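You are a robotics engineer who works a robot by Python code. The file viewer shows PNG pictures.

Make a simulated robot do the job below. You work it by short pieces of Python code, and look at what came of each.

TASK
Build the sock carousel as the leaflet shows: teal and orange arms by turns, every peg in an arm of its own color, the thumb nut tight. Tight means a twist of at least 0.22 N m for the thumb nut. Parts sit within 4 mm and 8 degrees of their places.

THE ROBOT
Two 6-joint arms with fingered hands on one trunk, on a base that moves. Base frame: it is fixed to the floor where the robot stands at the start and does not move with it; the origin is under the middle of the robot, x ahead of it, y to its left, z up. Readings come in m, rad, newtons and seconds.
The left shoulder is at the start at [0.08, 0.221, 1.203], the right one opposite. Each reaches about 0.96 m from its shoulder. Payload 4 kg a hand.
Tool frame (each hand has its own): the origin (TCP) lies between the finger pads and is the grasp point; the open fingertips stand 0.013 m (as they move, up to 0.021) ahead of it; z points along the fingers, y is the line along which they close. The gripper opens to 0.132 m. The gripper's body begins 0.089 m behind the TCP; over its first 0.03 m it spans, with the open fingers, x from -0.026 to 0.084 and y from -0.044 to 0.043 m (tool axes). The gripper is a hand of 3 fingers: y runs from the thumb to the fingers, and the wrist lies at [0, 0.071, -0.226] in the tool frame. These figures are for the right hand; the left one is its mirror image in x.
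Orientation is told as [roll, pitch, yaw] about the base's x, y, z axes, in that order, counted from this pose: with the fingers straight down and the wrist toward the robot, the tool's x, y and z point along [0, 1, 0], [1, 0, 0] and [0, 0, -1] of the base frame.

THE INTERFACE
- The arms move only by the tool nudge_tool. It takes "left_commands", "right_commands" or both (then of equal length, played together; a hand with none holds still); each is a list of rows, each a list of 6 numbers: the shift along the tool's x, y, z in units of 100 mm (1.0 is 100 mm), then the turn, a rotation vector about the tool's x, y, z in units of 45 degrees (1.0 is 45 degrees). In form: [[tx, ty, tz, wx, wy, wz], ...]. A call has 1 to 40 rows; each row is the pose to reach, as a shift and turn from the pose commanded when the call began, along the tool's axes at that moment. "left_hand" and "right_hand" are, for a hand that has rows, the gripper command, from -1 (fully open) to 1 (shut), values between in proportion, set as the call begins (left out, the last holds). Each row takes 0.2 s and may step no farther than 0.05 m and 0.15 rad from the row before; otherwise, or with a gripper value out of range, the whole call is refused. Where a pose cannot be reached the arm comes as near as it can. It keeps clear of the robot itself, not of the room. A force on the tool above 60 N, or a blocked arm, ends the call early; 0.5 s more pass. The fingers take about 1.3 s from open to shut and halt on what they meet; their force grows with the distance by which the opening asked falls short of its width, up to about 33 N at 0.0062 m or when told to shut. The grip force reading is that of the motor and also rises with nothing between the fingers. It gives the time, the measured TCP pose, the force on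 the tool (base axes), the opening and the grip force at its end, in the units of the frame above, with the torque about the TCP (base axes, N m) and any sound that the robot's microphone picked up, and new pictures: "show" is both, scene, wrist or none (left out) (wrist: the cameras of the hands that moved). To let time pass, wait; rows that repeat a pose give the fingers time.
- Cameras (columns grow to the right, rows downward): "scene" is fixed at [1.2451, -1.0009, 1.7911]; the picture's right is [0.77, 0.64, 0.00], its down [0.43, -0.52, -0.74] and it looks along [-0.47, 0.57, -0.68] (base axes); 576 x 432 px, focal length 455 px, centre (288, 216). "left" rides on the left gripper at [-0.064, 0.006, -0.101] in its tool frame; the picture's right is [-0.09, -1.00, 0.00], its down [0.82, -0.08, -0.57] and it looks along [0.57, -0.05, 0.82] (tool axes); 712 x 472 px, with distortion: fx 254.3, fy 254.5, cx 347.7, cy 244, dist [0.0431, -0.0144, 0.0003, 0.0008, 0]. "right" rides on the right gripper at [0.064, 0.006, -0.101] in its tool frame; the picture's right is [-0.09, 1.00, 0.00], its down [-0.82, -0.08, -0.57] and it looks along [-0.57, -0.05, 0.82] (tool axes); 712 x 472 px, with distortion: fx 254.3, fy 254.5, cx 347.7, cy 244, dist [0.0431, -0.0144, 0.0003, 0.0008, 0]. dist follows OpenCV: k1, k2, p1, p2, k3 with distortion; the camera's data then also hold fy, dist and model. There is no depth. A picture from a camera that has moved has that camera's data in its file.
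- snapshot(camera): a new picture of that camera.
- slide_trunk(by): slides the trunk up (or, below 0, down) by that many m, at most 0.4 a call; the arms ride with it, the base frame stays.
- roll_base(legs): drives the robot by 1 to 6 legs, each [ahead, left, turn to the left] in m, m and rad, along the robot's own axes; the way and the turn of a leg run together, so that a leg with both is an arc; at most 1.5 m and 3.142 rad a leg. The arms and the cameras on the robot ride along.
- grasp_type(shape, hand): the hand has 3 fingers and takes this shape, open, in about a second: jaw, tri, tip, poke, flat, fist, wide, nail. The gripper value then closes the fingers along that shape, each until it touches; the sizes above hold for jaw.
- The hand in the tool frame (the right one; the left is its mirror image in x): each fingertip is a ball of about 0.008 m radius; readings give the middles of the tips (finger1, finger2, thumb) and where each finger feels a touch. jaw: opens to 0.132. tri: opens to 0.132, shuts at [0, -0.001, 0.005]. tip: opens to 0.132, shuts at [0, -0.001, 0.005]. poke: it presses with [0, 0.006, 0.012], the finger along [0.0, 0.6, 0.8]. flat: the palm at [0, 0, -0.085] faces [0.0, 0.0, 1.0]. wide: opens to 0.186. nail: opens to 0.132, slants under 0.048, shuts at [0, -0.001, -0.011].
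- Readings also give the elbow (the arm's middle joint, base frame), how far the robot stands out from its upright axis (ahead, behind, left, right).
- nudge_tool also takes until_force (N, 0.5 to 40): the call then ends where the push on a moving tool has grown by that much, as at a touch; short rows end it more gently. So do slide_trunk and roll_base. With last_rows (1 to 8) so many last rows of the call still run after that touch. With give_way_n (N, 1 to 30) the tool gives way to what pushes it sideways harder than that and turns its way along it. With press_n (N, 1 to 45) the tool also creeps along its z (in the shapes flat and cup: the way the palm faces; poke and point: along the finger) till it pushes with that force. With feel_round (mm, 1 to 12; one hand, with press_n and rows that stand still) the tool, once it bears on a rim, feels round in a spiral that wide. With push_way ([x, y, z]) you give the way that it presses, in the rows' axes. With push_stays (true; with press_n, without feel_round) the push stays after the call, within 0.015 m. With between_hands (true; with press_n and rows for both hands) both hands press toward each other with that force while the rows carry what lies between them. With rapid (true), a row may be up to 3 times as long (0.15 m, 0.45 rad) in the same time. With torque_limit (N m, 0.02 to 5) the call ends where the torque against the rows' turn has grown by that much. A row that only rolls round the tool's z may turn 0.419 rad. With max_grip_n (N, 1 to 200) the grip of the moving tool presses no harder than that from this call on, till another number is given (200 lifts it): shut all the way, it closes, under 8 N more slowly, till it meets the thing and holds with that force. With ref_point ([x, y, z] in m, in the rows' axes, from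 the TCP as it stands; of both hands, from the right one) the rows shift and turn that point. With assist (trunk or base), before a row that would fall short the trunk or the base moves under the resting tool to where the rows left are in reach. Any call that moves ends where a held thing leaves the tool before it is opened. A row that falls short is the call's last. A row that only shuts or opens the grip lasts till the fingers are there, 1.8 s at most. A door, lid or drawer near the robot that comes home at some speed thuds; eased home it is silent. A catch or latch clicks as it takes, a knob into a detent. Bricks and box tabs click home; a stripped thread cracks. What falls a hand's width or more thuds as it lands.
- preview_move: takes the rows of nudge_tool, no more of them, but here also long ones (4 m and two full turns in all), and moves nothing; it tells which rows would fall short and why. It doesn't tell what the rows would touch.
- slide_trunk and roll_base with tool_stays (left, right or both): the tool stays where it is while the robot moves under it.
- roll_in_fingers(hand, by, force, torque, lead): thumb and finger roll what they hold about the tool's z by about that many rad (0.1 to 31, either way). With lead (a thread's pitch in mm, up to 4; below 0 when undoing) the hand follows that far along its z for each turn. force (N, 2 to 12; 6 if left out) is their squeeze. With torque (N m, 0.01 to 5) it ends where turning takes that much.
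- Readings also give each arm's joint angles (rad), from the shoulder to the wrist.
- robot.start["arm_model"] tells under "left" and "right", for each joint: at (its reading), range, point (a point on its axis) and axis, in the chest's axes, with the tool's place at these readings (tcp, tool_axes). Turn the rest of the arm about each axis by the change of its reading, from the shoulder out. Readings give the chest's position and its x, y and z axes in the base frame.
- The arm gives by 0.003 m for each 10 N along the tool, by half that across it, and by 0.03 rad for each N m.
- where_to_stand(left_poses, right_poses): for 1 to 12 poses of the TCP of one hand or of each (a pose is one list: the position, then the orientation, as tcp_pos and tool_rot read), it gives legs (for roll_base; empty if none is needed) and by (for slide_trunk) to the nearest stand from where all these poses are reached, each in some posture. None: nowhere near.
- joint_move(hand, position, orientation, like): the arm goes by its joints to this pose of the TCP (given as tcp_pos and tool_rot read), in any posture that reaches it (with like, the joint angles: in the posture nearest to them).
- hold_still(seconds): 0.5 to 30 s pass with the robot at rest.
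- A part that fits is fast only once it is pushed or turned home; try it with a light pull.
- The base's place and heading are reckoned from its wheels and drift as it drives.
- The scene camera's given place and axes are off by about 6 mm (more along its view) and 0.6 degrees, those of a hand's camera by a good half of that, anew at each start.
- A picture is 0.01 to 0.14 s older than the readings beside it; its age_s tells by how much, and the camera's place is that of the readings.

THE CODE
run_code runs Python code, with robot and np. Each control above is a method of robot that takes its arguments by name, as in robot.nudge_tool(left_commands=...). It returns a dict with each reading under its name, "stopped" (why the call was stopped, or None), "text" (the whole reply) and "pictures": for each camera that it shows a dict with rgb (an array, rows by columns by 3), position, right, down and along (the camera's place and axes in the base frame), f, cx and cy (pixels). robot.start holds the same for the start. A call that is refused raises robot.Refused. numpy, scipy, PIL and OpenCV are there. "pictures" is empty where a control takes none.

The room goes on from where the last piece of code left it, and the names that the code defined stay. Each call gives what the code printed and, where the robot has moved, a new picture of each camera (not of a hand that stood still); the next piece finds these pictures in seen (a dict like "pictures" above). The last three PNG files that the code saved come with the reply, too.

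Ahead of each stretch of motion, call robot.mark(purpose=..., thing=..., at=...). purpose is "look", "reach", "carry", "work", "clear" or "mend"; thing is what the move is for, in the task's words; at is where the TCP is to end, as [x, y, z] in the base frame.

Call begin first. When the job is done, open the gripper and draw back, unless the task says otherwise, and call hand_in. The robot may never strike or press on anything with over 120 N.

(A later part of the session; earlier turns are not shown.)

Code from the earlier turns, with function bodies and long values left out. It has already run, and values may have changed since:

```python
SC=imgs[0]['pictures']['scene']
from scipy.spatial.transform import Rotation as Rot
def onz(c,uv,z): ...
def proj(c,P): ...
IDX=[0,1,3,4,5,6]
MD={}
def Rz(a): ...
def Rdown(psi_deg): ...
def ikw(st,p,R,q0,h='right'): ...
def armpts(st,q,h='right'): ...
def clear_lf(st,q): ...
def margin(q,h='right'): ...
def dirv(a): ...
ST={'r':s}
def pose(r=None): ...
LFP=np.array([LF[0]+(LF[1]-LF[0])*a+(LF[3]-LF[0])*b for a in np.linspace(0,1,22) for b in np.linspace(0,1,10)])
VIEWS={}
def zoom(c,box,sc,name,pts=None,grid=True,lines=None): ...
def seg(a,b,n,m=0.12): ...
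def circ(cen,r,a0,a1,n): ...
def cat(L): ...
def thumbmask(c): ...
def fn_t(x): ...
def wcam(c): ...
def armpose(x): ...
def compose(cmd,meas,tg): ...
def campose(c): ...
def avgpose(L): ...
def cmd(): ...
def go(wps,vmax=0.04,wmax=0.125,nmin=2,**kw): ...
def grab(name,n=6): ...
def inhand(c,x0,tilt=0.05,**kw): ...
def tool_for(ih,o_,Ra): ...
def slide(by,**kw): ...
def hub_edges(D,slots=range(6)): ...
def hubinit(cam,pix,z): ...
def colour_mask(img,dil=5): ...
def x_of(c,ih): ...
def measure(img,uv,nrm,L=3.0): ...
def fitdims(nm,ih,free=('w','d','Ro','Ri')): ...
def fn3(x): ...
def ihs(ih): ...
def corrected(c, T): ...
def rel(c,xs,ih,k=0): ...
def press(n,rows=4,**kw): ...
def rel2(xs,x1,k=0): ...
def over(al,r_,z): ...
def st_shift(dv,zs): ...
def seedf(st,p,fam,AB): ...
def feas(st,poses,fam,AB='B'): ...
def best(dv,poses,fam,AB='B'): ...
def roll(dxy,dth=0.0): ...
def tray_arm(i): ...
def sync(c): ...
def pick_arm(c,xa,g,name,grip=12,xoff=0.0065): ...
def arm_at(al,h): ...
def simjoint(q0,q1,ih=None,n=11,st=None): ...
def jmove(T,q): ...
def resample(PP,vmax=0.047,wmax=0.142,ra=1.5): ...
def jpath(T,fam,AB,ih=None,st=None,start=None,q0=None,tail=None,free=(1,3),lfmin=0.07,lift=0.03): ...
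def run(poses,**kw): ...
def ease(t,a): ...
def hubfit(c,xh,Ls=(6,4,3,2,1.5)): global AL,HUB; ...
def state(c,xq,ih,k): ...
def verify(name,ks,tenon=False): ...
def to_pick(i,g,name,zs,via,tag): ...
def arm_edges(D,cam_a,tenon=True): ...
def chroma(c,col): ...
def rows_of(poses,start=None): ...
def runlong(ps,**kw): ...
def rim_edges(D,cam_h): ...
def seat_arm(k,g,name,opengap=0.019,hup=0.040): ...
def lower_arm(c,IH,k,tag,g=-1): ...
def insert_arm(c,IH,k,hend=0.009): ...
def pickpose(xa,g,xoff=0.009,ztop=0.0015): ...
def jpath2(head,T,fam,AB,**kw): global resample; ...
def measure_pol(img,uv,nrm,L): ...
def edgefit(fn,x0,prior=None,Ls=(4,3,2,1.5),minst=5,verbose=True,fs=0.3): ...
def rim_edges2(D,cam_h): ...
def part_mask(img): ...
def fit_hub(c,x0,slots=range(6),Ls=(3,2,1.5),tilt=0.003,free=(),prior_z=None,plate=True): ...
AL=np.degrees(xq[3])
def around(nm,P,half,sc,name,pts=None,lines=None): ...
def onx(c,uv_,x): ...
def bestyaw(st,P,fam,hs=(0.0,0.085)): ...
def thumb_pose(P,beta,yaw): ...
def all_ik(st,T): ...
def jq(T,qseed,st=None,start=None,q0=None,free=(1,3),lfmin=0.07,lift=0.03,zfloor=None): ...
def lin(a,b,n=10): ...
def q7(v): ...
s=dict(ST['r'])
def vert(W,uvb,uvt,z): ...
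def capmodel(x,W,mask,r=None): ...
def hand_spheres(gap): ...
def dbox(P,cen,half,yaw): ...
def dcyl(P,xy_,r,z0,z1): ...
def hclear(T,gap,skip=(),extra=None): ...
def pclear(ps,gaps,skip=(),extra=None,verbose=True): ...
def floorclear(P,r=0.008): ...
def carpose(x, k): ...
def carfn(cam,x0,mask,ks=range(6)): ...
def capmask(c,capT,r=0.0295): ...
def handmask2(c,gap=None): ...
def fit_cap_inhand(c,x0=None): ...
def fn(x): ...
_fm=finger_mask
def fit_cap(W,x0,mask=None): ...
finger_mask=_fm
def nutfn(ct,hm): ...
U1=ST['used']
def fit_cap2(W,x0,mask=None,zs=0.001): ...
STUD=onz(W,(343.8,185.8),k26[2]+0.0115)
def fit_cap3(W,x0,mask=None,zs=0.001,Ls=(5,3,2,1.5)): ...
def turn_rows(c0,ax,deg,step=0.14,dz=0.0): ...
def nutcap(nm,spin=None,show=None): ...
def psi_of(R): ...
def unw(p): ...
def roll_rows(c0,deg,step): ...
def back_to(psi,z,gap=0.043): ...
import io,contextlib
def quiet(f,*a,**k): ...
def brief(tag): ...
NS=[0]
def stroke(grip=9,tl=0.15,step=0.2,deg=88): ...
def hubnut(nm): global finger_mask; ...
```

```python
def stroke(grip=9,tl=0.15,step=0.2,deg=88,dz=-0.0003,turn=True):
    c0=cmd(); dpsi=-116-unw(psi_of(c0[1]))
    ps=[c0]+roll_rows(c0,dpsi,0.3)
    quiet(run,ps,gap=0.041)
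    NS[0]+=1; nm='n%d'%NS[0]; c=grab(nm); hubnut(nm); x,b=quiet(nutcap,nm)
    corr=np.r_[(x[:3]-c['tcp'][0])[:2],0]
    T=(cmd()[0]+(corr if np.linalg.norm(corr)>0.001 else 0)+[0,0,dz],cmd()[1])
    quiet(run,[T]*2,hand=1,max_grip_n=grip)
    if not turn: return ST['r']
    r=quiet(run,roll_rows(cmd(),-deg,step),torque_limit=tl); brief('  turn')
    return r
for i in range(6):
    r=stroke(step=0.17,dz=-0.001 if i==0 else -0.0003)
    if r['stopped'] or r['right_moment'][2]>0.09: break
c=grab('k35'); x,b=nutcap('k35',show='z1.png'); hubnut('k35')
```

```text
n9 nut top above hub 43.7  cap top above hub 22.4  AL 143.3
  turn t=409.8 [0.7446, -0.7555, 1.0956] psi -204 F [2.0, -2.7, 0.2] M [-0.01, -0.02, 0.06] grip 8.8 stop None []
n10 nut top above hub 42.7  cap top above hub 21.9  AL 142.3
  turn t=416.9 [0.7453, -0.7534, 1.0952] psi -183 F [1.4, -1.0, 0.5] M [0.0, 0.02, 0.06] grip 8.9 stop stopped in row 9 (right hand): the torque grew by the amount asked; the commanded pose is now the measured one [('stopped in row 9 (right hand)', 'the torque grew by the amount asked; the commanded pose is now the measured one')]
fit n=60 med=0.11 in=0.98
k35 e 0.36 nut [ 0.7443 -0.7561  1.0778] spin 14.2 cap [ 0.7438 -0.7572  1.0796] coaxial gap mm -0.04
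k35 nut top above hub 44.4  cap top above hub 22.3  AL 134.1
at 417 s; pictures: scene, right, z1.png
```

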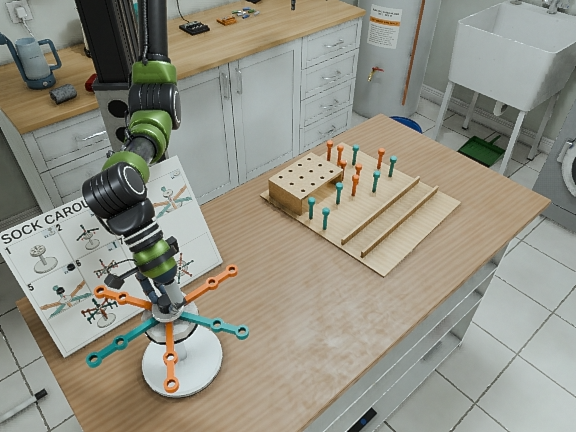

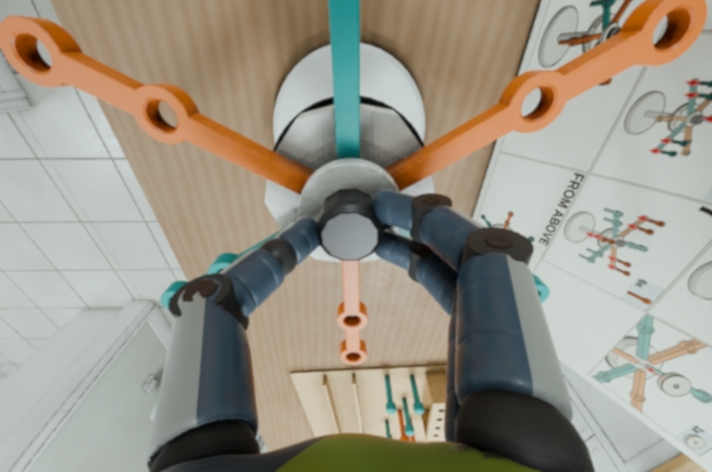

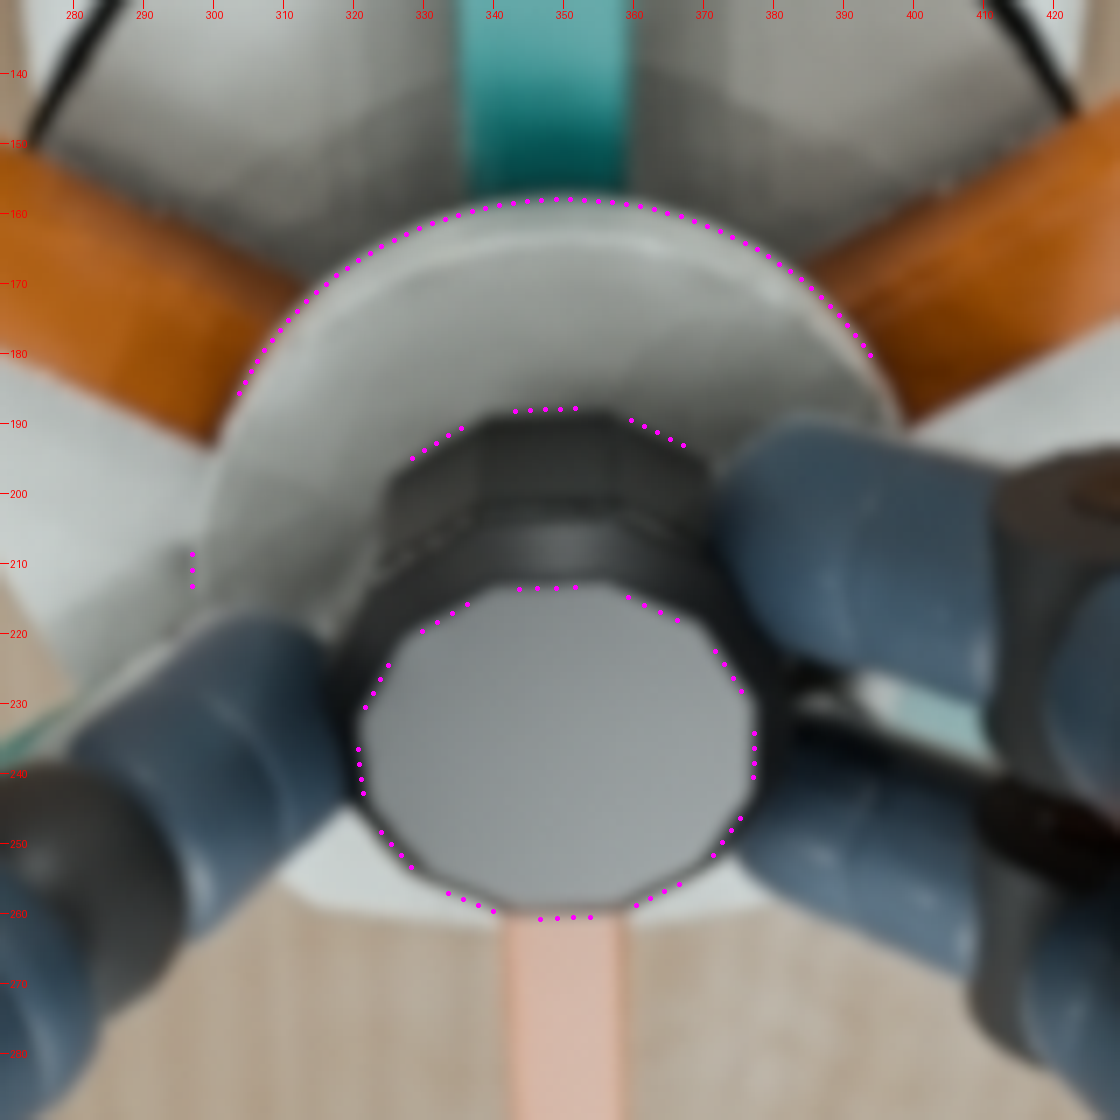

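```python
sync(VIEWS['k35'])
r=quiet(run,[cmd()]*2,hand=1,max_grip_n=22); brief('grip')
for i in range(6):
    c0=cmd(); mz=ST['r']['right_moment'][2]
    if mz>0.27 or unw(psi_of(c0[1]))<-204: break
    ps=[(c0[0],c0[1]@Rz(0.025*k)) for k in (1,2,3)]
    r=quiet(run,ps,torque_limit=float(np.clip(0.36-mz,0.1,0.33))); brief('step')
    if r['stopped']: break
c=grab('k36'); x,b=nutcap('k36',show='z1.png')
```

```text
sync [0.7 1.2 0.5]
grip t=417.7 [0.7458, -0.7534, 1.0948] psi -183 F [2.2, -2.0, 0.3] M [-0.03, 0.06, 0.04] grip 21.6 stop None []
step t=418.8 [0.7456, -0.7536, 1.0948] psi -187 F [3.8, -0.5, 0.1] M [-0.01, 0.04, 0.17] grip 21.9 stop None []
step t=419.9 [0.7455, -0.7537, 1.0947] psi -191 F [4.0, -1.0, 0.4] M [0.02, 0.05, 0.25] grip 22.1 stop None []
step t=420.9 [0.7456, -0.7539, 1.0947] psi -195 F [3.6, -2.2, 0.1] M [0.04, 0.02, 0.25] grip 22.0 stop None []
step t=421.9 [0.7451, -0.7549, 1.095] psi -200 F [4.4, -2.0, 0.7] M [0.04, 0.02, 0.31] grip 22.1 stop None []
fit n=59 med=0.12 in=1.00
k36 e 0.33 nut [ 0.7444 -0.7541  1.0782] spin 18.6 cap [ 0.7435 -0.755   1.0796] coaxial gap mm 0.63
at 422 s; pictures: scene, right, z1.png
```

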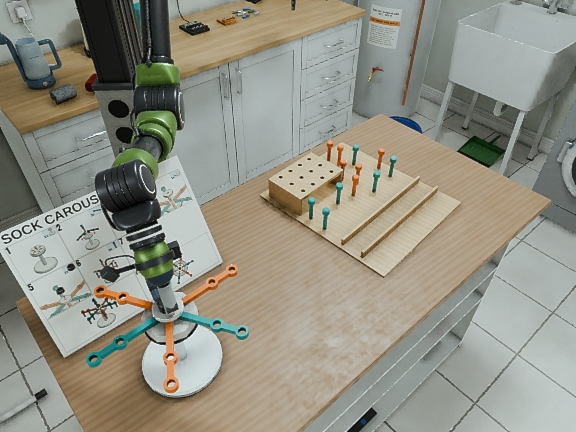

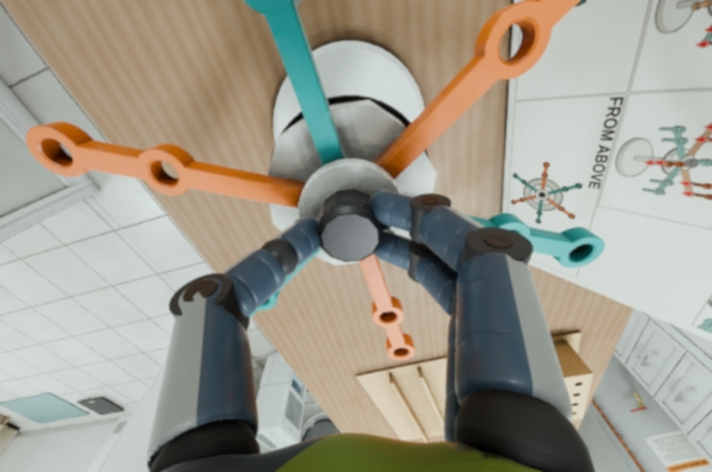

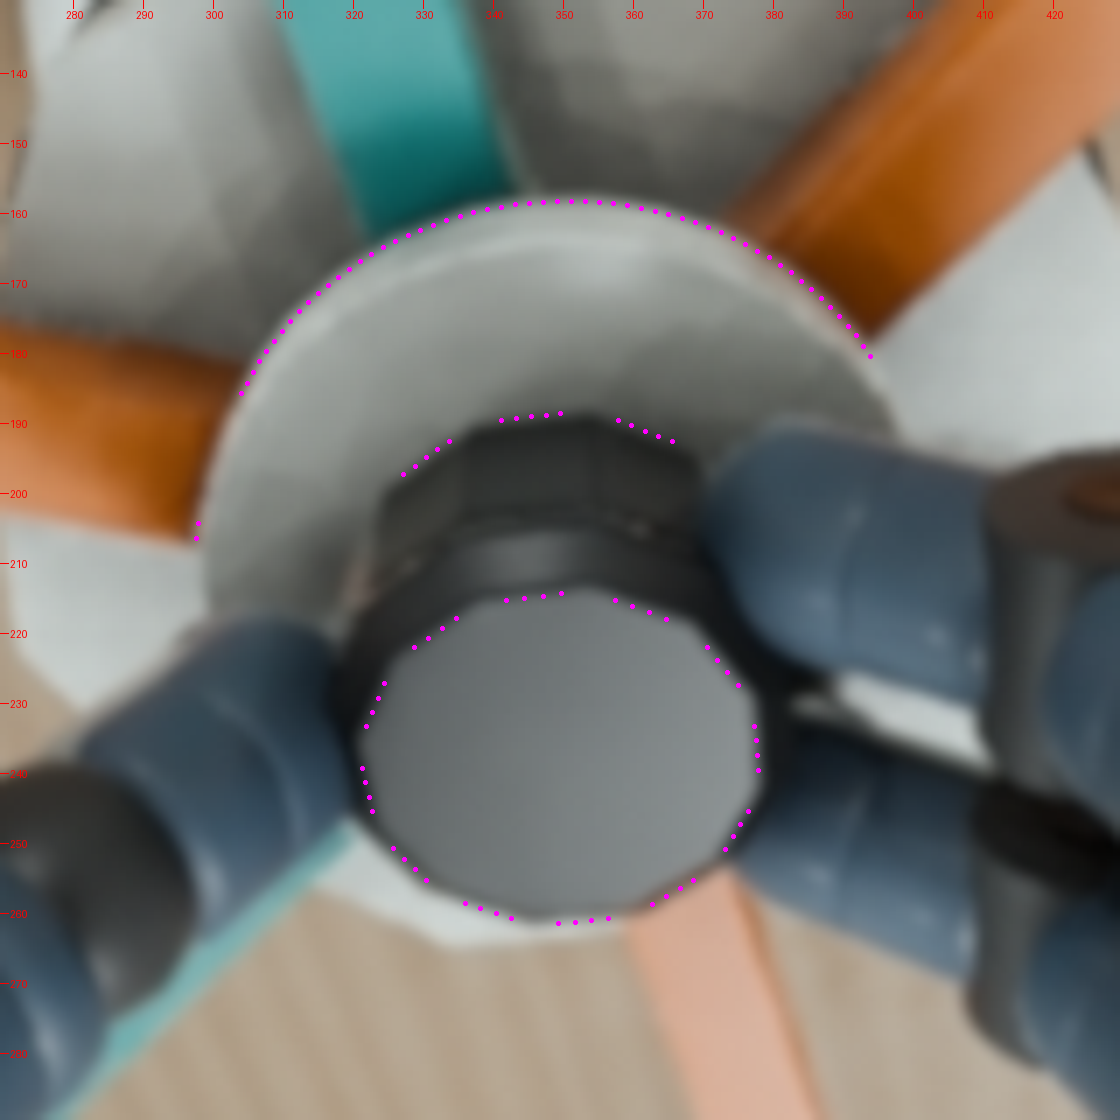

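```python
c=VIEWS['k36']; ST['cmd']=avgpose([c['read'],campose(c)])
c0=cmd(); ps=[(c0[0],c0[1]@Rz(0.025*k)) for k in (1,2,3)]
r=quiet(run,ps,torque_limit=0.12); brief('step')
c=grab('k37'); sync(c); x,b=nutcap('k37',show='z1.png'); hubnut('k37')
c=VIEWS['k36']; c['tcp']=avgpose([c['read'],campose(c)]); c['avg']=c['tcp']; nutcap('k36'); c=VIEWS['k35']; c['tcp']=avgpose([c['read'],campose(c)]); nutcap('k35'); hubnut('k35')
print(r['text'][-400:])
```

```text
step t=422.8 [0.7452, -0.755, 1.095] psi -204 F [2.2, -2.1, -0.6] M [0.0, 0.08, 0.35] grip 22.0 stop None []
sync [ 0.9 -0.4 -0.4]
fit n=60 med=0.10 in=1.00
k37 e 0.31 nut [ 0.7446 -0.7549  1.0778] spin 7.8 cap [ 0.7437 -0.7558  1.0796] coaxial gap mm 0.44
k37 nut top above hub 43.7  cap top above hub 20.9  AL 142.6
fit n=59 med=0.12 in=1.00
k36 e 0.33 nut [ 0.7439 -0.7547  1.0783] spin 12.0 cap [ 0.743  -0.7554  1.0796] coaxial gap mm 0.68
fit n=60 med=0.10 in=1.00
k35 e 0.36 nut [ 0.7446 -0.7548  1.0783] spin 24.4 cap [ 0.7439 -0.7555  1.0796] coaxial gap mm 0.16
k35 nut top above hub 43.9  cap top above hub 21.4  AL 143.1
0.0, 1.304, 0.246, -1.182, 2.765]
right_elbow: [0.4406, -0.4812, 1.2669]
right joints allow a turn about the tool's z of: [0.175, -1.92]
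trunk travel left (down, up): [-0.822, 0.018]
robot x, y, heading: [0.0706, -0.2211, 0.755]
stands out: [0.616, 0.29, 0.704, 0.916]
chest position: [0.0726, -0.2194, 1.5699]
chest axes: [[0.7265, 0.6871, -0.0018], [-0.6871, 0.7265, 0.0014], [0.0022, 0.0003, 1.0]]
at 423 s; pictures: scene, right, z1.png
```

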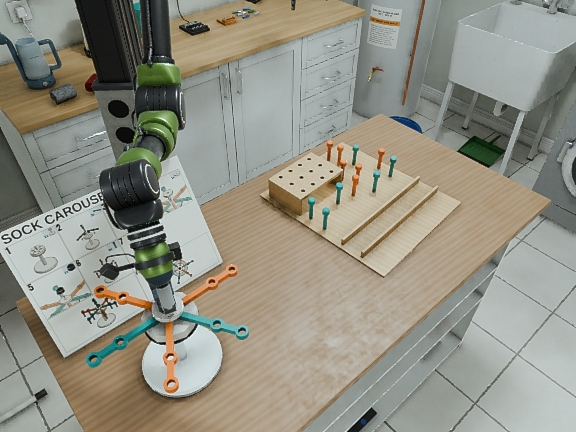

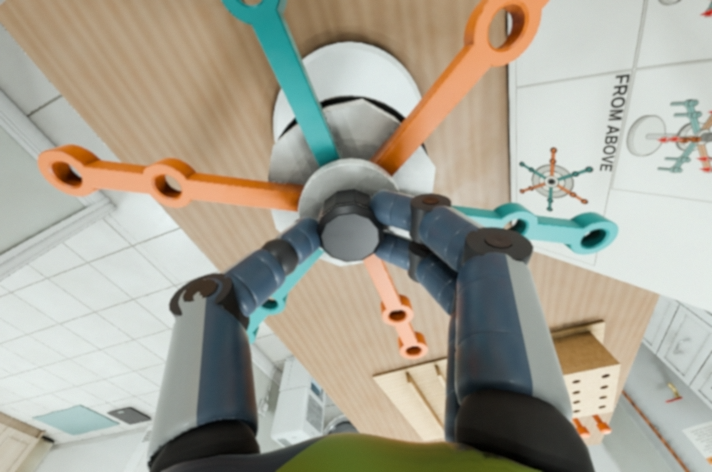

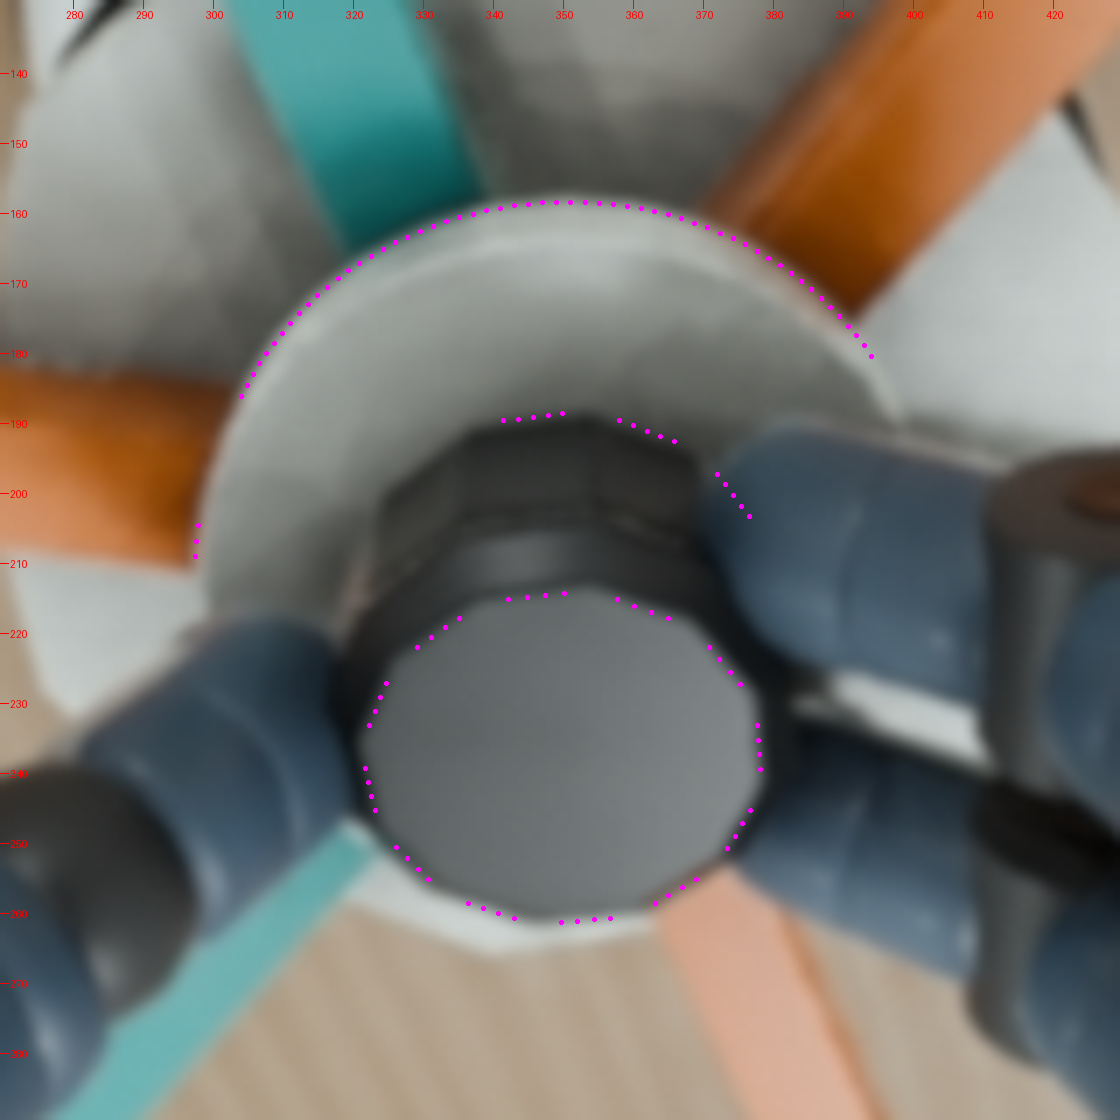

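```python
HUB=np.array([0.7442,-0.7545,1.0545]); AL=143.0
HOLES={}
for k in range(6):
    a=(AL+60*k)%360
    for nm,rr in (('i',0.0996),('o',0.1492)): HOLES['%s%d%s'%('t' if k%2==0 else 'o',round(a),nm)]=np.r_[HUB[:2]+rr*dirv(a)[:2],1.0665]
def evalpose(st,P,psi,fam,hs):
    q=seedf(st,P+[0,0,hs[0]],fam,'B'); mm=9;lf=9;q4=9
    for h in hs:
        q,e=ikw(st,P+[0,0,h],Rdown(psi),q)
        if e>5e-4: return None
        mm=min(mm,margin(q)); lf=min(lf,clear_lf(st,q)); q4=min(q4,q[3])
    return mm,lf,q4,q
import time; t0=time.time()
RES={}
for dv in (0.15,0.10,0.05,0,-0.05,-0.10):
  for zs in (1.585,1.52,1.46):
    st=st_shift(dv,zs); sh=st[0]+st[1]@MD['right']['pt'][1]; row=[]
    for nm,P in HOLES.items():
        az=np.degrees(np.arctan2(P[1]-sh[1],P[0]-sh[0])); best=None
        for rel in (-80,-95,-110,-125,-140,-155):
            f=evalpose(st,P,az+rel,-1,(0.012,0.105))
            if f and f[0]>0.08 and f[2]>0.42 and (best is None or f[1]>best[0]): best=(f[1],rel)
        RES[dv,zs,nm]=best; row.append('%s:%s'%(nm,'--' if best is None else '%d/%d'%(best[0]*1e3,best[1])))
    print(dv,zs,' '.join(row))
print(time.time()-t0)
```

```text
0.15 1.585 t143i:45/-155 t143o:-- o203i:-- o203o:-- t263i:-- t263o:-- o323i:-- o323o:-- t23i:-- t23o:-- o83i:143/-95 o83o:132/-80
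0.15 1.52 t143i:7/-155 t143o:-- o203i:-- o203o:-- t263i:-- t263o:-- o323i:-- o323o:-- t23i:-- t23o:-- o83i:87/-95 o83o:66/-95
0.15 1.46 t143i:-23/-155 t143o:-- o203i:-- o203o:-- t263i:-- t263o:-- o323i:-- o323o:-- t23i:115/-155 t23o:-- o83i:29/-110 o83o:35/-155
0.1 1.585 t143i:61/-95 t143o:20/-155 o203i:-- o203o:-- t263i:-- t263o:-- o323i:-- o323o:-- t23i:-- t23o:-- o83i:133/-80 o83o:84/-95
0.1 1.52 t143i:7/-110 t143o:-18/-140 o203i:-- o203o:-- t263i:-- t263o:-- o323i:-- o323o:-- t23i:131/-140 t23o:-- o83i:54/-95 o83o:29/-110
0.1 1.46 t143i:-40/-125 t143o:-49/-140 o203i:-- o203o:-- t263i:110/-155 t263o:-- o323i:-- o323o:-- t23i:102/-125 t23o:132/-140 o83i:-1/-110 o83o:12/-155
0.05 1.585 t143i:43/-95 t143o:18/-110 o203i:46/-155 o203o:-- t263i:-- t263o:-- o323i:-- o323o:-- t23i:150/-140 t23o:-- o83i:82/-95 o83o:64/-95
0.05 1.52 t143i:-7/-110 t143o:-21/-125 o203i:4/-155 o203o:-- t263i:111/-140 t263o:-- o323i:-- o323o:-- t23i:148/-110 t23o:137/-140 o83i:13/-110 o83o:5/-110
0.05 1.46 t143i:-50/-125 t143o:-51/-140 o203i:-36/-155 o203o:-- t263i:86/-125 t263o:113/-155 o323i:116/-155 o323o:-- t23i:134/-95 t23o:112/-125 o83i:-29/-155 o83o:-11/-155
0 1.585 t143i:22/-110 t143o:15/-155 o203i:63/-95 o203o:-- t263i:140/-125 t263o:-- o323i:-- o323o:-- t23i:164/-110 t23o:162/-140 o83i:64/-95 o83o:38/-110
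0 1.52 t143i:-22/-125 t143o:-22/-155 o203i:8/-110 o203o:-- t263i:111/-110 t263o:113/-140 o323i:138/-140 o323o:-- t23i:140/-95 t23o:164/-110 o83i:-2/-110 o83o:-13/-110
0 1.46 t143i:-50/-140 t143o:-45/-155 o203i:-40/-125 o203o:-- t263i:94/-95 t263o:89/-125 o323i:109/-125 o323o:-- t23i:85/-95 t23o:109/-110 o83i:-47/-155 o83o:-34/-155
-0.05 1.585 t143i:14/-110 t143o:16/-155 o203i:45/-95 o203o:19/-140 t263i:156/-95 t263o:142/-125 o323i:154/-140 o323o:-- t23i:164/-95 t23o:160/-125 o83i:39/-110 o83o:30/-110
-0.05 1.52 t143i:-29/-125 t143o:-20/-155 o203i:-7/-110 o203o:-17/-140 t263i:94/-95 t263o:113/-110 o323i:153/-110 o323o:-- t23i:103/-95 t23o:130/-110 o83i:-13/-110 o83o:-27/-125
-0.05 1.46 t143i:-50/-140 t143o:-- o203i:-49/-125 o203o:-48/-140 t263i:43/-95 t263o:97/-95 o323i:94/-110 o323o:146/-140 t23i:36/-110 t23o:114/-95 o83i:-42/-155 o83o:-43/-140
-0.1 1.585 t143i:9/-110 t143o:18/-155 o203i:23/-110 o203o:18/-110 t263i:143/-80 t263o:125/-110 o323i:169/-110 o323o:-- t23i:170/-80 t23o:167/-110 o83i:31/-110 o83o:25/-110
-0.1 1.52 t143i:-33/-125 t143o:-18/-155 o203i:-22/-125 o203o:-23/-125 t263i:57/-95 t263o:96/-95 o323i:148/-95 o323o:149/-140 t23i:81/-95 t23o:143/-95 o83i:-26/-125 o83o:-31/-125
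-0.1 1.46 t143i:-51/-155 t143o:-- o203i:-50/-140 o203o:-50/-155 t263i:-8/-110 t263o:44/-95 o323i:90/-95 o323o:122/-125 t23i:23/-110 t23o:93/-95 o83i:-43/-140 o83o:-45/-140
42.08616781234741
at 423 s; pictures: none, as the robot has not moved
```

```python
RESP={}
for dv in (0.10,0.05,0,-0.05,-0.10):
  for zs in (1.585,1.52):
    st=st_shift(dv,zs); sh=st[0]+st[1]@MD['right']['pt'][1]; row=[]
    for nm,P in HOLES.items():
        az=np.degrees(np.arctan2(P[1]-sh[1],P[0]-sh[0])); best=None
        for rel in (80,95,110,125,140,155):
            f=evalpose(st,P,az+rel,1,(0.012,0.105))
            if f and f[0]>0.08 and f[2]>0.42 and (best is None or f[1]>best[0]): best=(f[1],rel)
        RESP[dv,zs,nm]=best; row.append('%s:%s'%(nm,'--' if best is None else '%d/%d'%(best[0]*1e3,best[1])))
    print(dv,zs,' '.join(row))
st=st_shift(0,1.585); sh=st[0]+st[1]@MD['right']['pt'][1]
for nm,fam,rel in (('t143i',-1,-110),('t143o',-1,-155),('t143o',-1,-110),('t143i',1,110),('t143o',1,110),('o203i',1,110)):
    P=HOLES[nm]; az=np.degrees(np.arctan2(P[1]-sh[1],P[0]-sh[0]))
    for h in (0.012,0.105):
        q,e=ikw(st,P+[0,0,h],Rdown(az+rel),seedf(st,P,fam,'B')); X=armpts(st,q); D=np.linalg.norm(X[:,None]-LFP[None],axis=2); i,j=np.unravel_index(D.argmin(),D.shape)
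        print(nm,fam,rel,h,q[IDX].round(2),'e %.4f'%e,'nearest pt',i,X[i].round(3),LFP[j].round(3),D.min().round(3),'elbow',X[7].round(3))
print(MD['right']['pt'])
```

```text
0.1 1.585 t143i:81/95 t143o:42/110 o203i:132/110 o203o:104/95 t263i:-- t263o:-- o323i:-- o323o:-- t23i:-- t23o:-- o83i:160/80 o83o:123/95
0.1 1.52 t143i:28/110 t143o:11/110 o203i:139/80 o203o:88/95 t263i:-- t263o:-- o323i:-- o323o:-- t23i:148/140 t23o:-- o83i:88/95 o83o:78/110
0.05 1.585 t143i:55/95 t143o:24/110 o203i:139/80 o203o:95/95 t263i:-- t263o:-- o323i:-- o323o:-- t23i:160/140 t23o:-- o83i:102/95 o83o:94/95
0.05 1.52 t143i:1/110 t143o:-15/125 o203i:55/95 o203o:44/95 t263i:126/140 t263o:-- o323i:-- o323o:-- t23i:163/110 t23o:150/140 o83i:43/110 o83o:48/110
0 1.585 t143i:25/110 t143o:10/110 o203i:78/95 o203o:64/95 t263i:159/125 t263o:-- o323i:-- o323o:-- t23i:174/110 t23o:169/140 o83i:74/95 o83o:57/110
0 1.52 t143i:-26/125 t143o:-33/125 o203i:8/110 o203o:2/110 t263i:129/110 t263o:129/140 o323i:149/140 o323o:-- t23i:154/95 t23o:178/110 o83i:12/110 o83o:19/110
-0.05 1.585 t143i:15/110 t143o:11/155 o203i:53/95 o203o:32/110 t263i:169/95 t263o:161/125 o323i:161/140 o323o:-- t23i:174/95 t23o:167/125 o83i:54/95 o83o:37/110
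-0.05 1.52 t143i:-35/155 t143o:-30/155 o203i:-10/110 o203o:-15/110 t263i:108/95 t263o:132/110 o323i:167/110 o323o:-- t23i:116/95 t23o:141/110 o83i:-11/110 o83o:-14/125
-0.1 1.585 t143i:9/110 t143o:13/155 o203i:27/110 o203o:19/110 t263i:157/80 t263o:144/110 o323i:179/110 o323o:-- t23i:179/80 t23o:174/110 o83i:32/110 o83o:26/110
-0.1 1.52 t143i:-37/140 t143o:-23/155 o203i:-27/125 o203o:-30/125 t263i:69/95 t263o:110/95 o323i:163/95 o323o:159/140 t23i:92/95 t23o:153/95 o83i:-28/125 o83o:-32/125
t143i -1 -110 0.012 [ 1.65  0.37  1.47  0.68 -1.64  1.91] e 0.0000 nearest pt 15 [ 0.461 -0.551  1.242] [ 0.447 -0.553  1.16 ] 0.083 elbow [ 0.388 -0.461  1.249]
t143i -1 -110 0.105 [ 1.65  0.44  1.64  0.71 -1.83  2.07] e 0.0000 nearest pt 10 [ 0.423 -0.505  1.268] [ 0.453 -0.513  1.16 ] 0.112 elbow [ 0.403 -0.479  1.262]
t143o -1 -155 0.012 [ 1.6   0.13  1.81  0.33 -1.32  2.65] e 0.0000 nearest pt 15 [ 0.414 -0.479  1.221] [ 0.456 -0.493  1.16 ] 0.076 elbow [ 0.338 -0.392  1.218]
t143o -1 -155 0.105 [ 1.6   0.22  1.98  0.32 -1.57  2.74] e 0.0000 nearest pt 14 [ 0.423 -0.488  1.256] [ 0.456 -0.493  1.16 ] 0.102 elbow [ 0.36  -0.417  1.227]
t143o -1 -110 0.012 [ 1.68  0.24  1.66  0.69 -1.7   1.94] e 0.0000 nearest pt 15 [ 0.428 -0.52   1.229] [ 0.45  -0.533  1.16 ] 0.073 elbow [ 0.358 -0.428  1.229]
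t143o -1 -110 0.105 [ 1.68  0.33  1.83  0.72 -1.89  2.1 ] e 0.0000 nearest pt 12 [ 0.414 -0.502  1.257] [ 0.453 -0.513  1.16 ] 0.105 elbow [ 0.375 -0.451  1.241]
t143i 1 110 0.012 [ 1.39  0.37  1.47 -0.68 -1.64 -1.91] e 0.0000 nearest pt 12 [ 0.472 -0.468  1.245] [ 0.459 -0.473  1.16 ] 0.086 elbow [ 0.419 -0.429  1.249]
t143i 1 110 0.105 [ 1.39  0.44  1.64 -0.71 -1.83 -2.07] e 0.0000 nearest pt 9 [ 0.451 -0.452  1.265] [ 0.459 -0.473  1.16 ] 0.107 elbow [ 0.438 -0.443  1.262]
t143o 1 110 0.012 [ 1.39  0.24  1.66 -0.69 -1.69 -1.94] e 0.0000 nearest pt 14 [ 0.463 -0.461  1.229] [ 0.459 -0.473  1.16 ] 0.07 elbow [ 0.383 -0.402  1.23 ]
t143o 1 110 0.105 [ 1.39  0.33  1.83 -0.73 -1.89 -2.1 ] e 0.0000 nearest pt 11 [ 0.445 -0.448  1.253] [ 0.459 -0.473  1.16 ] 0.098 elbow [ 0.407 -0.419  1.241]
o203i 1 110 0.012 [ 1.54  0.56  1.17 -0.68 -1.55 -1.85] e 0.0000 nearest pt 11 [ 0.48  -0.525  1.279] [ 0.453 -0.513  1.16 ] 0.122 elbow [ 0.445 -0.491  1.287]
o203i 1 110 0.105 [ 1.54  0.61  1.36 -0.69 -1.73 -2.  ] e 0.0000 nearest pt 7 [ 0.455 -0.501  1.299] [ 0.456 -0.493  1.16 ] 0.139 elbow [ 0.455 -0.501  1.299]
[[ 0.0762 -0.2221  0.1037]
 [ 0.0765 -0.222   0.0001]
 [ 0.1875 -0.2259 -0.018 ]
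 [ 0.4525 -0.2353 -0.023 ]
 [ 0.4304 -0.2347  0.0907]
 [ 0.3138 -0.2308  0.2919]
 [ 0.269  -0.2307  0.2381]]
at 423 s; pictures: none, as the robot has not moved
```

```python
zoom(VIEWS['k0'],(0,0,200,120),7,'z1.png')
zoom(VIEWS['k3'],(200,0,320,100),9,'z2.png')
s_=np.mean([robot.snapshot(camera='scene')['pictures']['scene']['rgb'].astype(float) for i in range(6)],0).astype(np.uint8)
SC2=dict(SC); SC2['rgb']=s_
zoom(SC2,(290,130,420,240),9,'z3.png')
```

```text
at 423 s; pictures: z1.png, z2.png, z3.png
```

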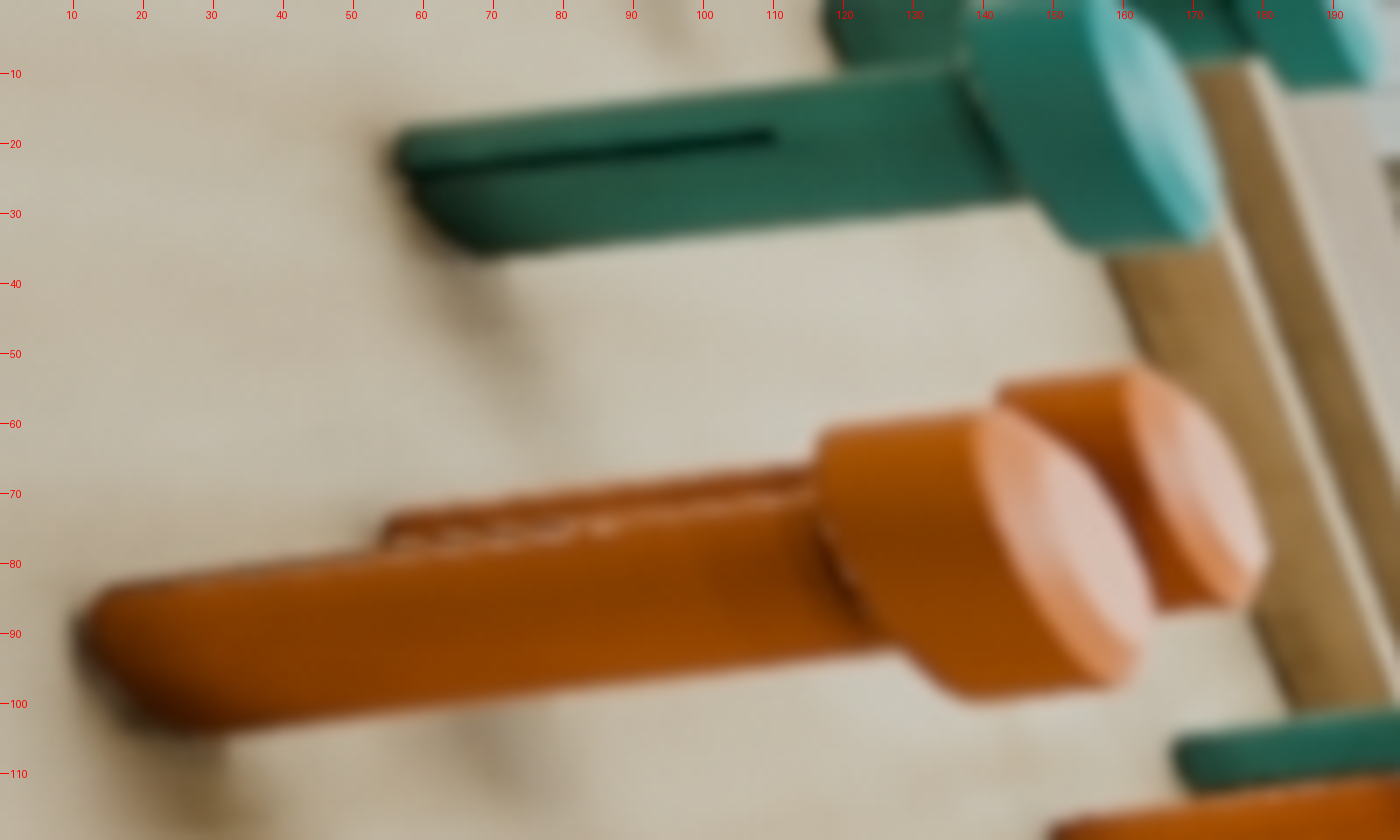

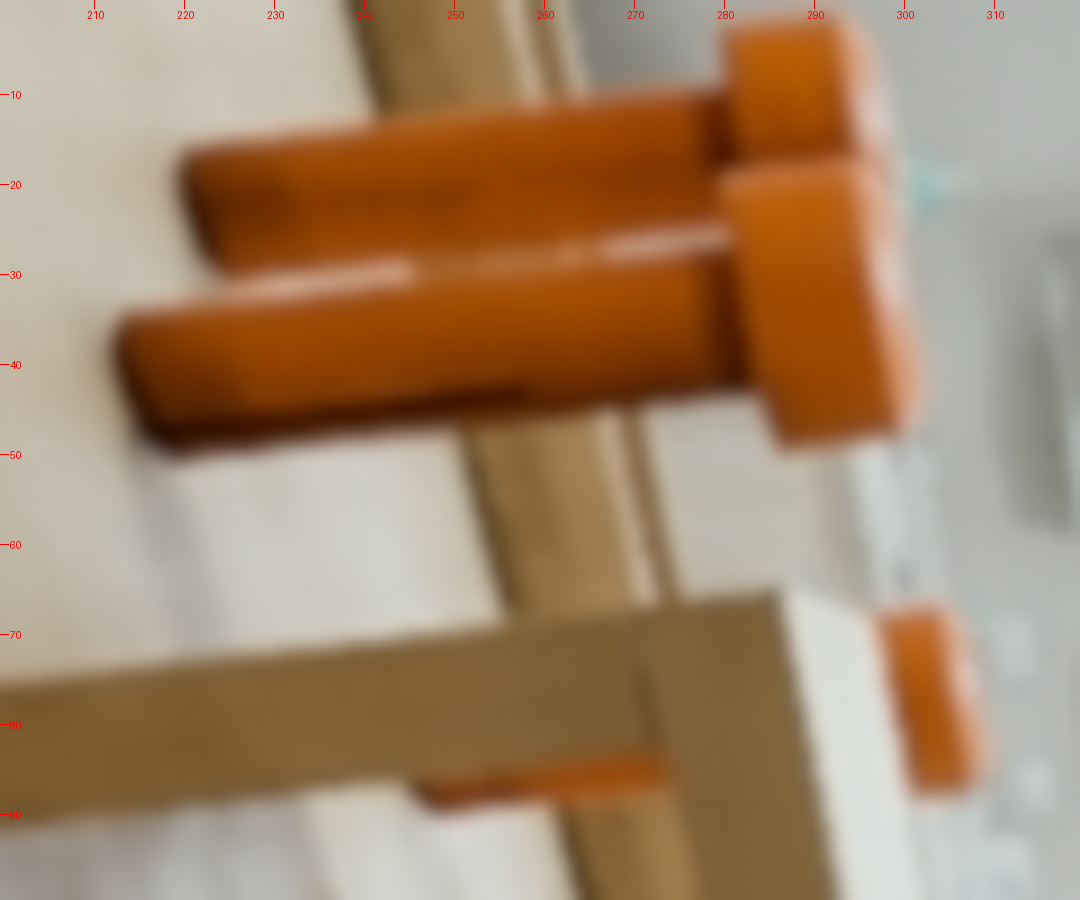

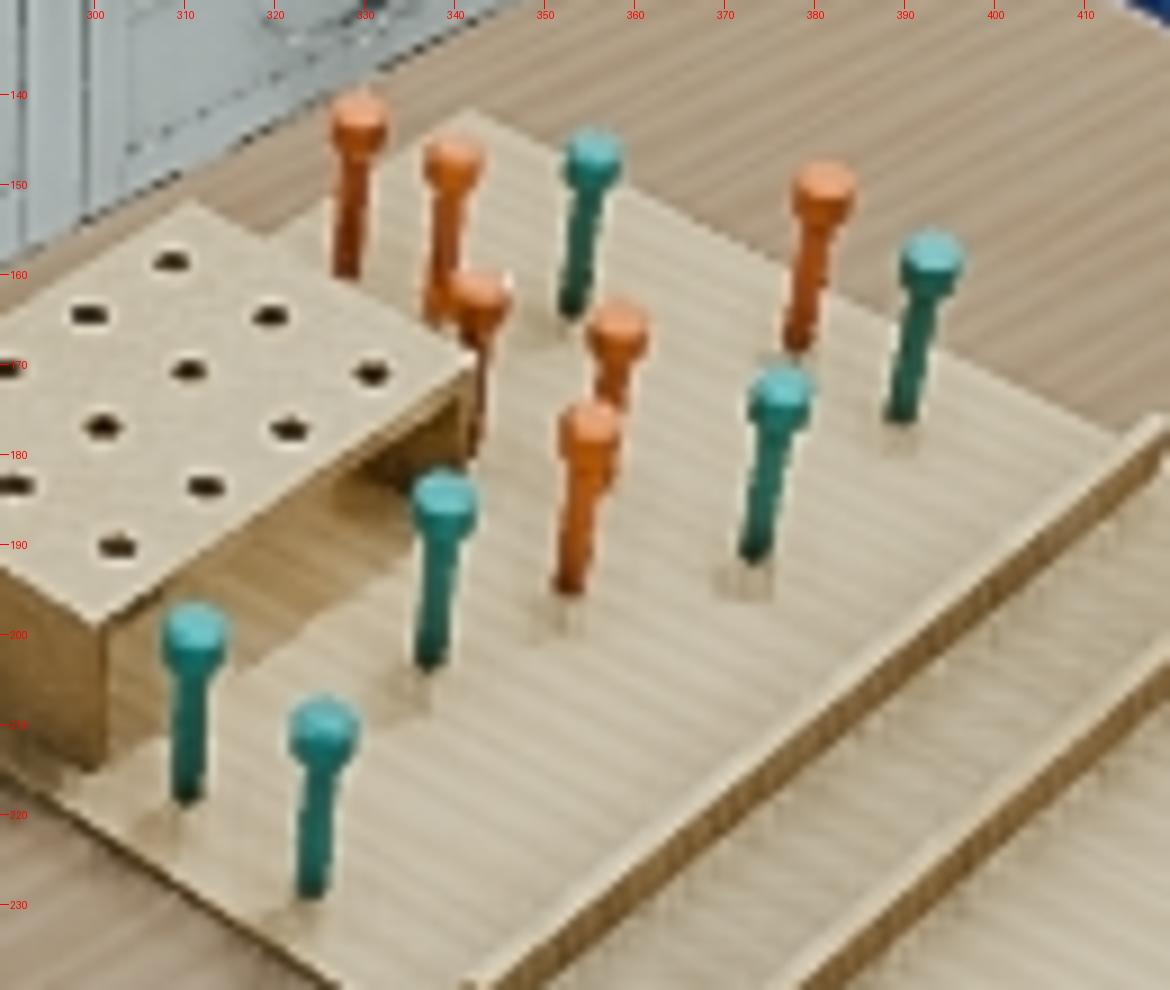

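```python
PD=dict(Rs=0.0058,Ls=0.060,Rh=0.0102,Hh=0.012)
def peg_edges(D,ca,parts='sbhHt',zmin=None):
    # peg frame: origin at the head's underside, z up; ca camera there
    d=np.hypot(ca[0],ca[1]); a0=np.degrees(np.arctan2(ca[1],ca[0])); L=[]
    Rs,Ls,Rh,Hh=D['Rs'],D['Ls'],D['Rh'],D['Hh']
    sp=np.degrees(np.arccos(min(Rs/d,0.99))); hp=np.degrees(np.arccos(min(Rh/d,0.99)))
    tanv=max(ca[2],1e-3)/d; zo=-min(Ls-0.004,np.sqrt(Rh**2-Rs**2)*tanv*1.15+0.002)
    zl=-Ls+0.002 if zmin is None else max(zmin,-Ls+0.002)
    for sg in (1,-1):
        e=dirv(a0+sg*sp)*Rs; p,q=e+[0,0,zl],e+[0,0,zo]
        if 's' in parts and zl<zo-0.002: L.append(seg(q,p,16,0.02) if sg>0 else seg(p,q,16,0.02))
        e=dirv(a0+sg*hp)*Rh; p,q=e,e+[0,0,Hh]
        if 'h' in parts: L.append(seg(q,p,4,0.15) if sg>0 else seg(p,q,4,0.15))
    if 'b' in parts and zmin is None:
        X,T=circ([0,0,-Ls+0.0005],Rs,a0+55,a0-55,10); L.append((X,-T))
    if 'H' in parts:
        for lo,hi in ((hp-5,42),(-42,-hp+5)): X,T=circ([0,0,0],Rh,a0+lo,a0+hi,4); L.append((X,-T))
    if 't' in parts:
        X,T=circ([0,0,Hh],Rh,a0+360-hp-8,a0+hp+8,18); L.append((X,-T))
    return cat(L)
def pegR(x): return Rot.from_rotvec([x[3],x[4],0]).as_matrix()
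def fit_dims(views,p0):
    keys=['Rs','Ls','Rh','Hh']
    def fn(x):
        D=dict(zip(keys,x[-4:])); out=[]
        for i,(nm,col,parts) in enumerate(views):
            W=wcam(VIEWS[nm]); o_=np.r_[x[2*i:2*i+2],0.8885+D['Ls']]; X,T=peg_edges(D,W['position']-o_,parts); out.append((W,X+o_,T,None))
        return out
    x=edgefit(fn,np.r_[np.ravel(p0),[PD[k] for k in keys]],Ls=(6,4,3,2,1.5)); return x
W0=wcam(VIEWS['k0'])
pt=onz(W0,(66,27),0.8885); po=onz(W0,(24,94),0.8885); print(pt,po)
x=fit_dims([('k0','t','sbhH')],[pt[:2]]); print(x.round(4)); U1=ST['used']
x=fit_dims([('k0','o','sbhH')],[po[:2]]); print(x.round(4))
zoom(VIEWS['k0'],(0,0,200,120),7,'z1.png',pts=np.r_[U1,ST['used']])
```

```text
[0.6354 0.0652 0.8885] [0.5559 0.0306 0.8885]
code158:6: RuntimeWarning: invalid value encountered in arccos
  sp=np.degrees(np.arccos(min(Rs/d,0.99))); hp=np.degrees(np.arccos(min(Rh/d,0.99)))
Traceback (most recent call last):
  File "code158", line 32, in <module>
    x=fit_dims([('k0','t','sbhH')],[pt[:2]]); print(x.round(4)); U1=ST['used']
  File "code158", line 29, in fit_dims
    x=edgefit(fn,np.r_[np.ravel(p0),[PD[k] for k in keys]],Ls=(6,4,3,2,1.5)); return x
  File "code79", line 26, in edgefit
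    sol=least_squares(res,x,loss='cauchy',f_scale=fs,x_scale=1e-3); x=sol.x
  File "code79", line 24, in res
    out=[((proj(f[0],f[1])-o_[0])*o_[1]).sum(1)[o_[2]] for f,o_ in zip(fn(x),obs)]
           ~~~~~~~~~~~~~~~^~~~~~
ValueError: operands could not be broadcast together with shapes (26,2) (58,2)
at 423 s; pictures: none, as the robot has not moved
```

```python
def fit_dims(views,p0,Ls=(4,3,2,1.5)):
    keys=['Rs','Ls','Rh','Hh']; d0=np.array([PD[k] for k in keys]); p0=np.ravel(p0)
    def fn(x):
        D=dict(zip(keys,x[-4:])); out=[]
        for i,(nm,col,parts) in enumerate(views):
            W=wcam(VIEWS[nm]); o_=np.r_[x[2*i:2*i+2],0.8885+D['Ls']]; X,T=peg_edges(D,W['position']-o_,parts); out.append((W,X+o_,T,None))
        return out
    x=edgefit(fn,np.r_[p0,d0],Ls=Ls,prior=lambda x:np.r_[(x[-4:]-d0)/[0.001,0.003,0.001,0.002],(x[:-4]-p0)/0.005]); return x
o_=np.r_[pt[:2],0.8885+0.06]; X,T=peg_edges(PD,W0['position']-o_); U0=proj(W0,X+o_)
o_=np.r_[po[:2],0.8885+0.06]; X,T=peg_edges(PD,W0['position']-o_); U0=np.r_[U0,proj(W0,X+o_)]
zoom(VIEWS['k0'],(0,0,200,120),7,'z0.png',pts=U0)
x=fit_dims([('k0','t','sbhHt')],[pt[:2]]); print(x.round(4)); U1=ST['used']
x=fit_dims([('k0','o','sbhHt')],[po[:2]]); print(x.round(4))
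zoom(VIEWS['k0'],(0,0,200,120),7,'z1.png',pts=np.r_[U1,ST['used']])
```

```text
fit n=54 med=0.17 in=0.91
[0.6351 0.0654 0.0058 0.0602 0.0097 0.0122]
fit n=65 med=0.25 in=0.72
[0.5563 0.0311 0.0061 0.058  0.0103 0.0146]
at 423 s; pictures: z0.png, z1.png
```

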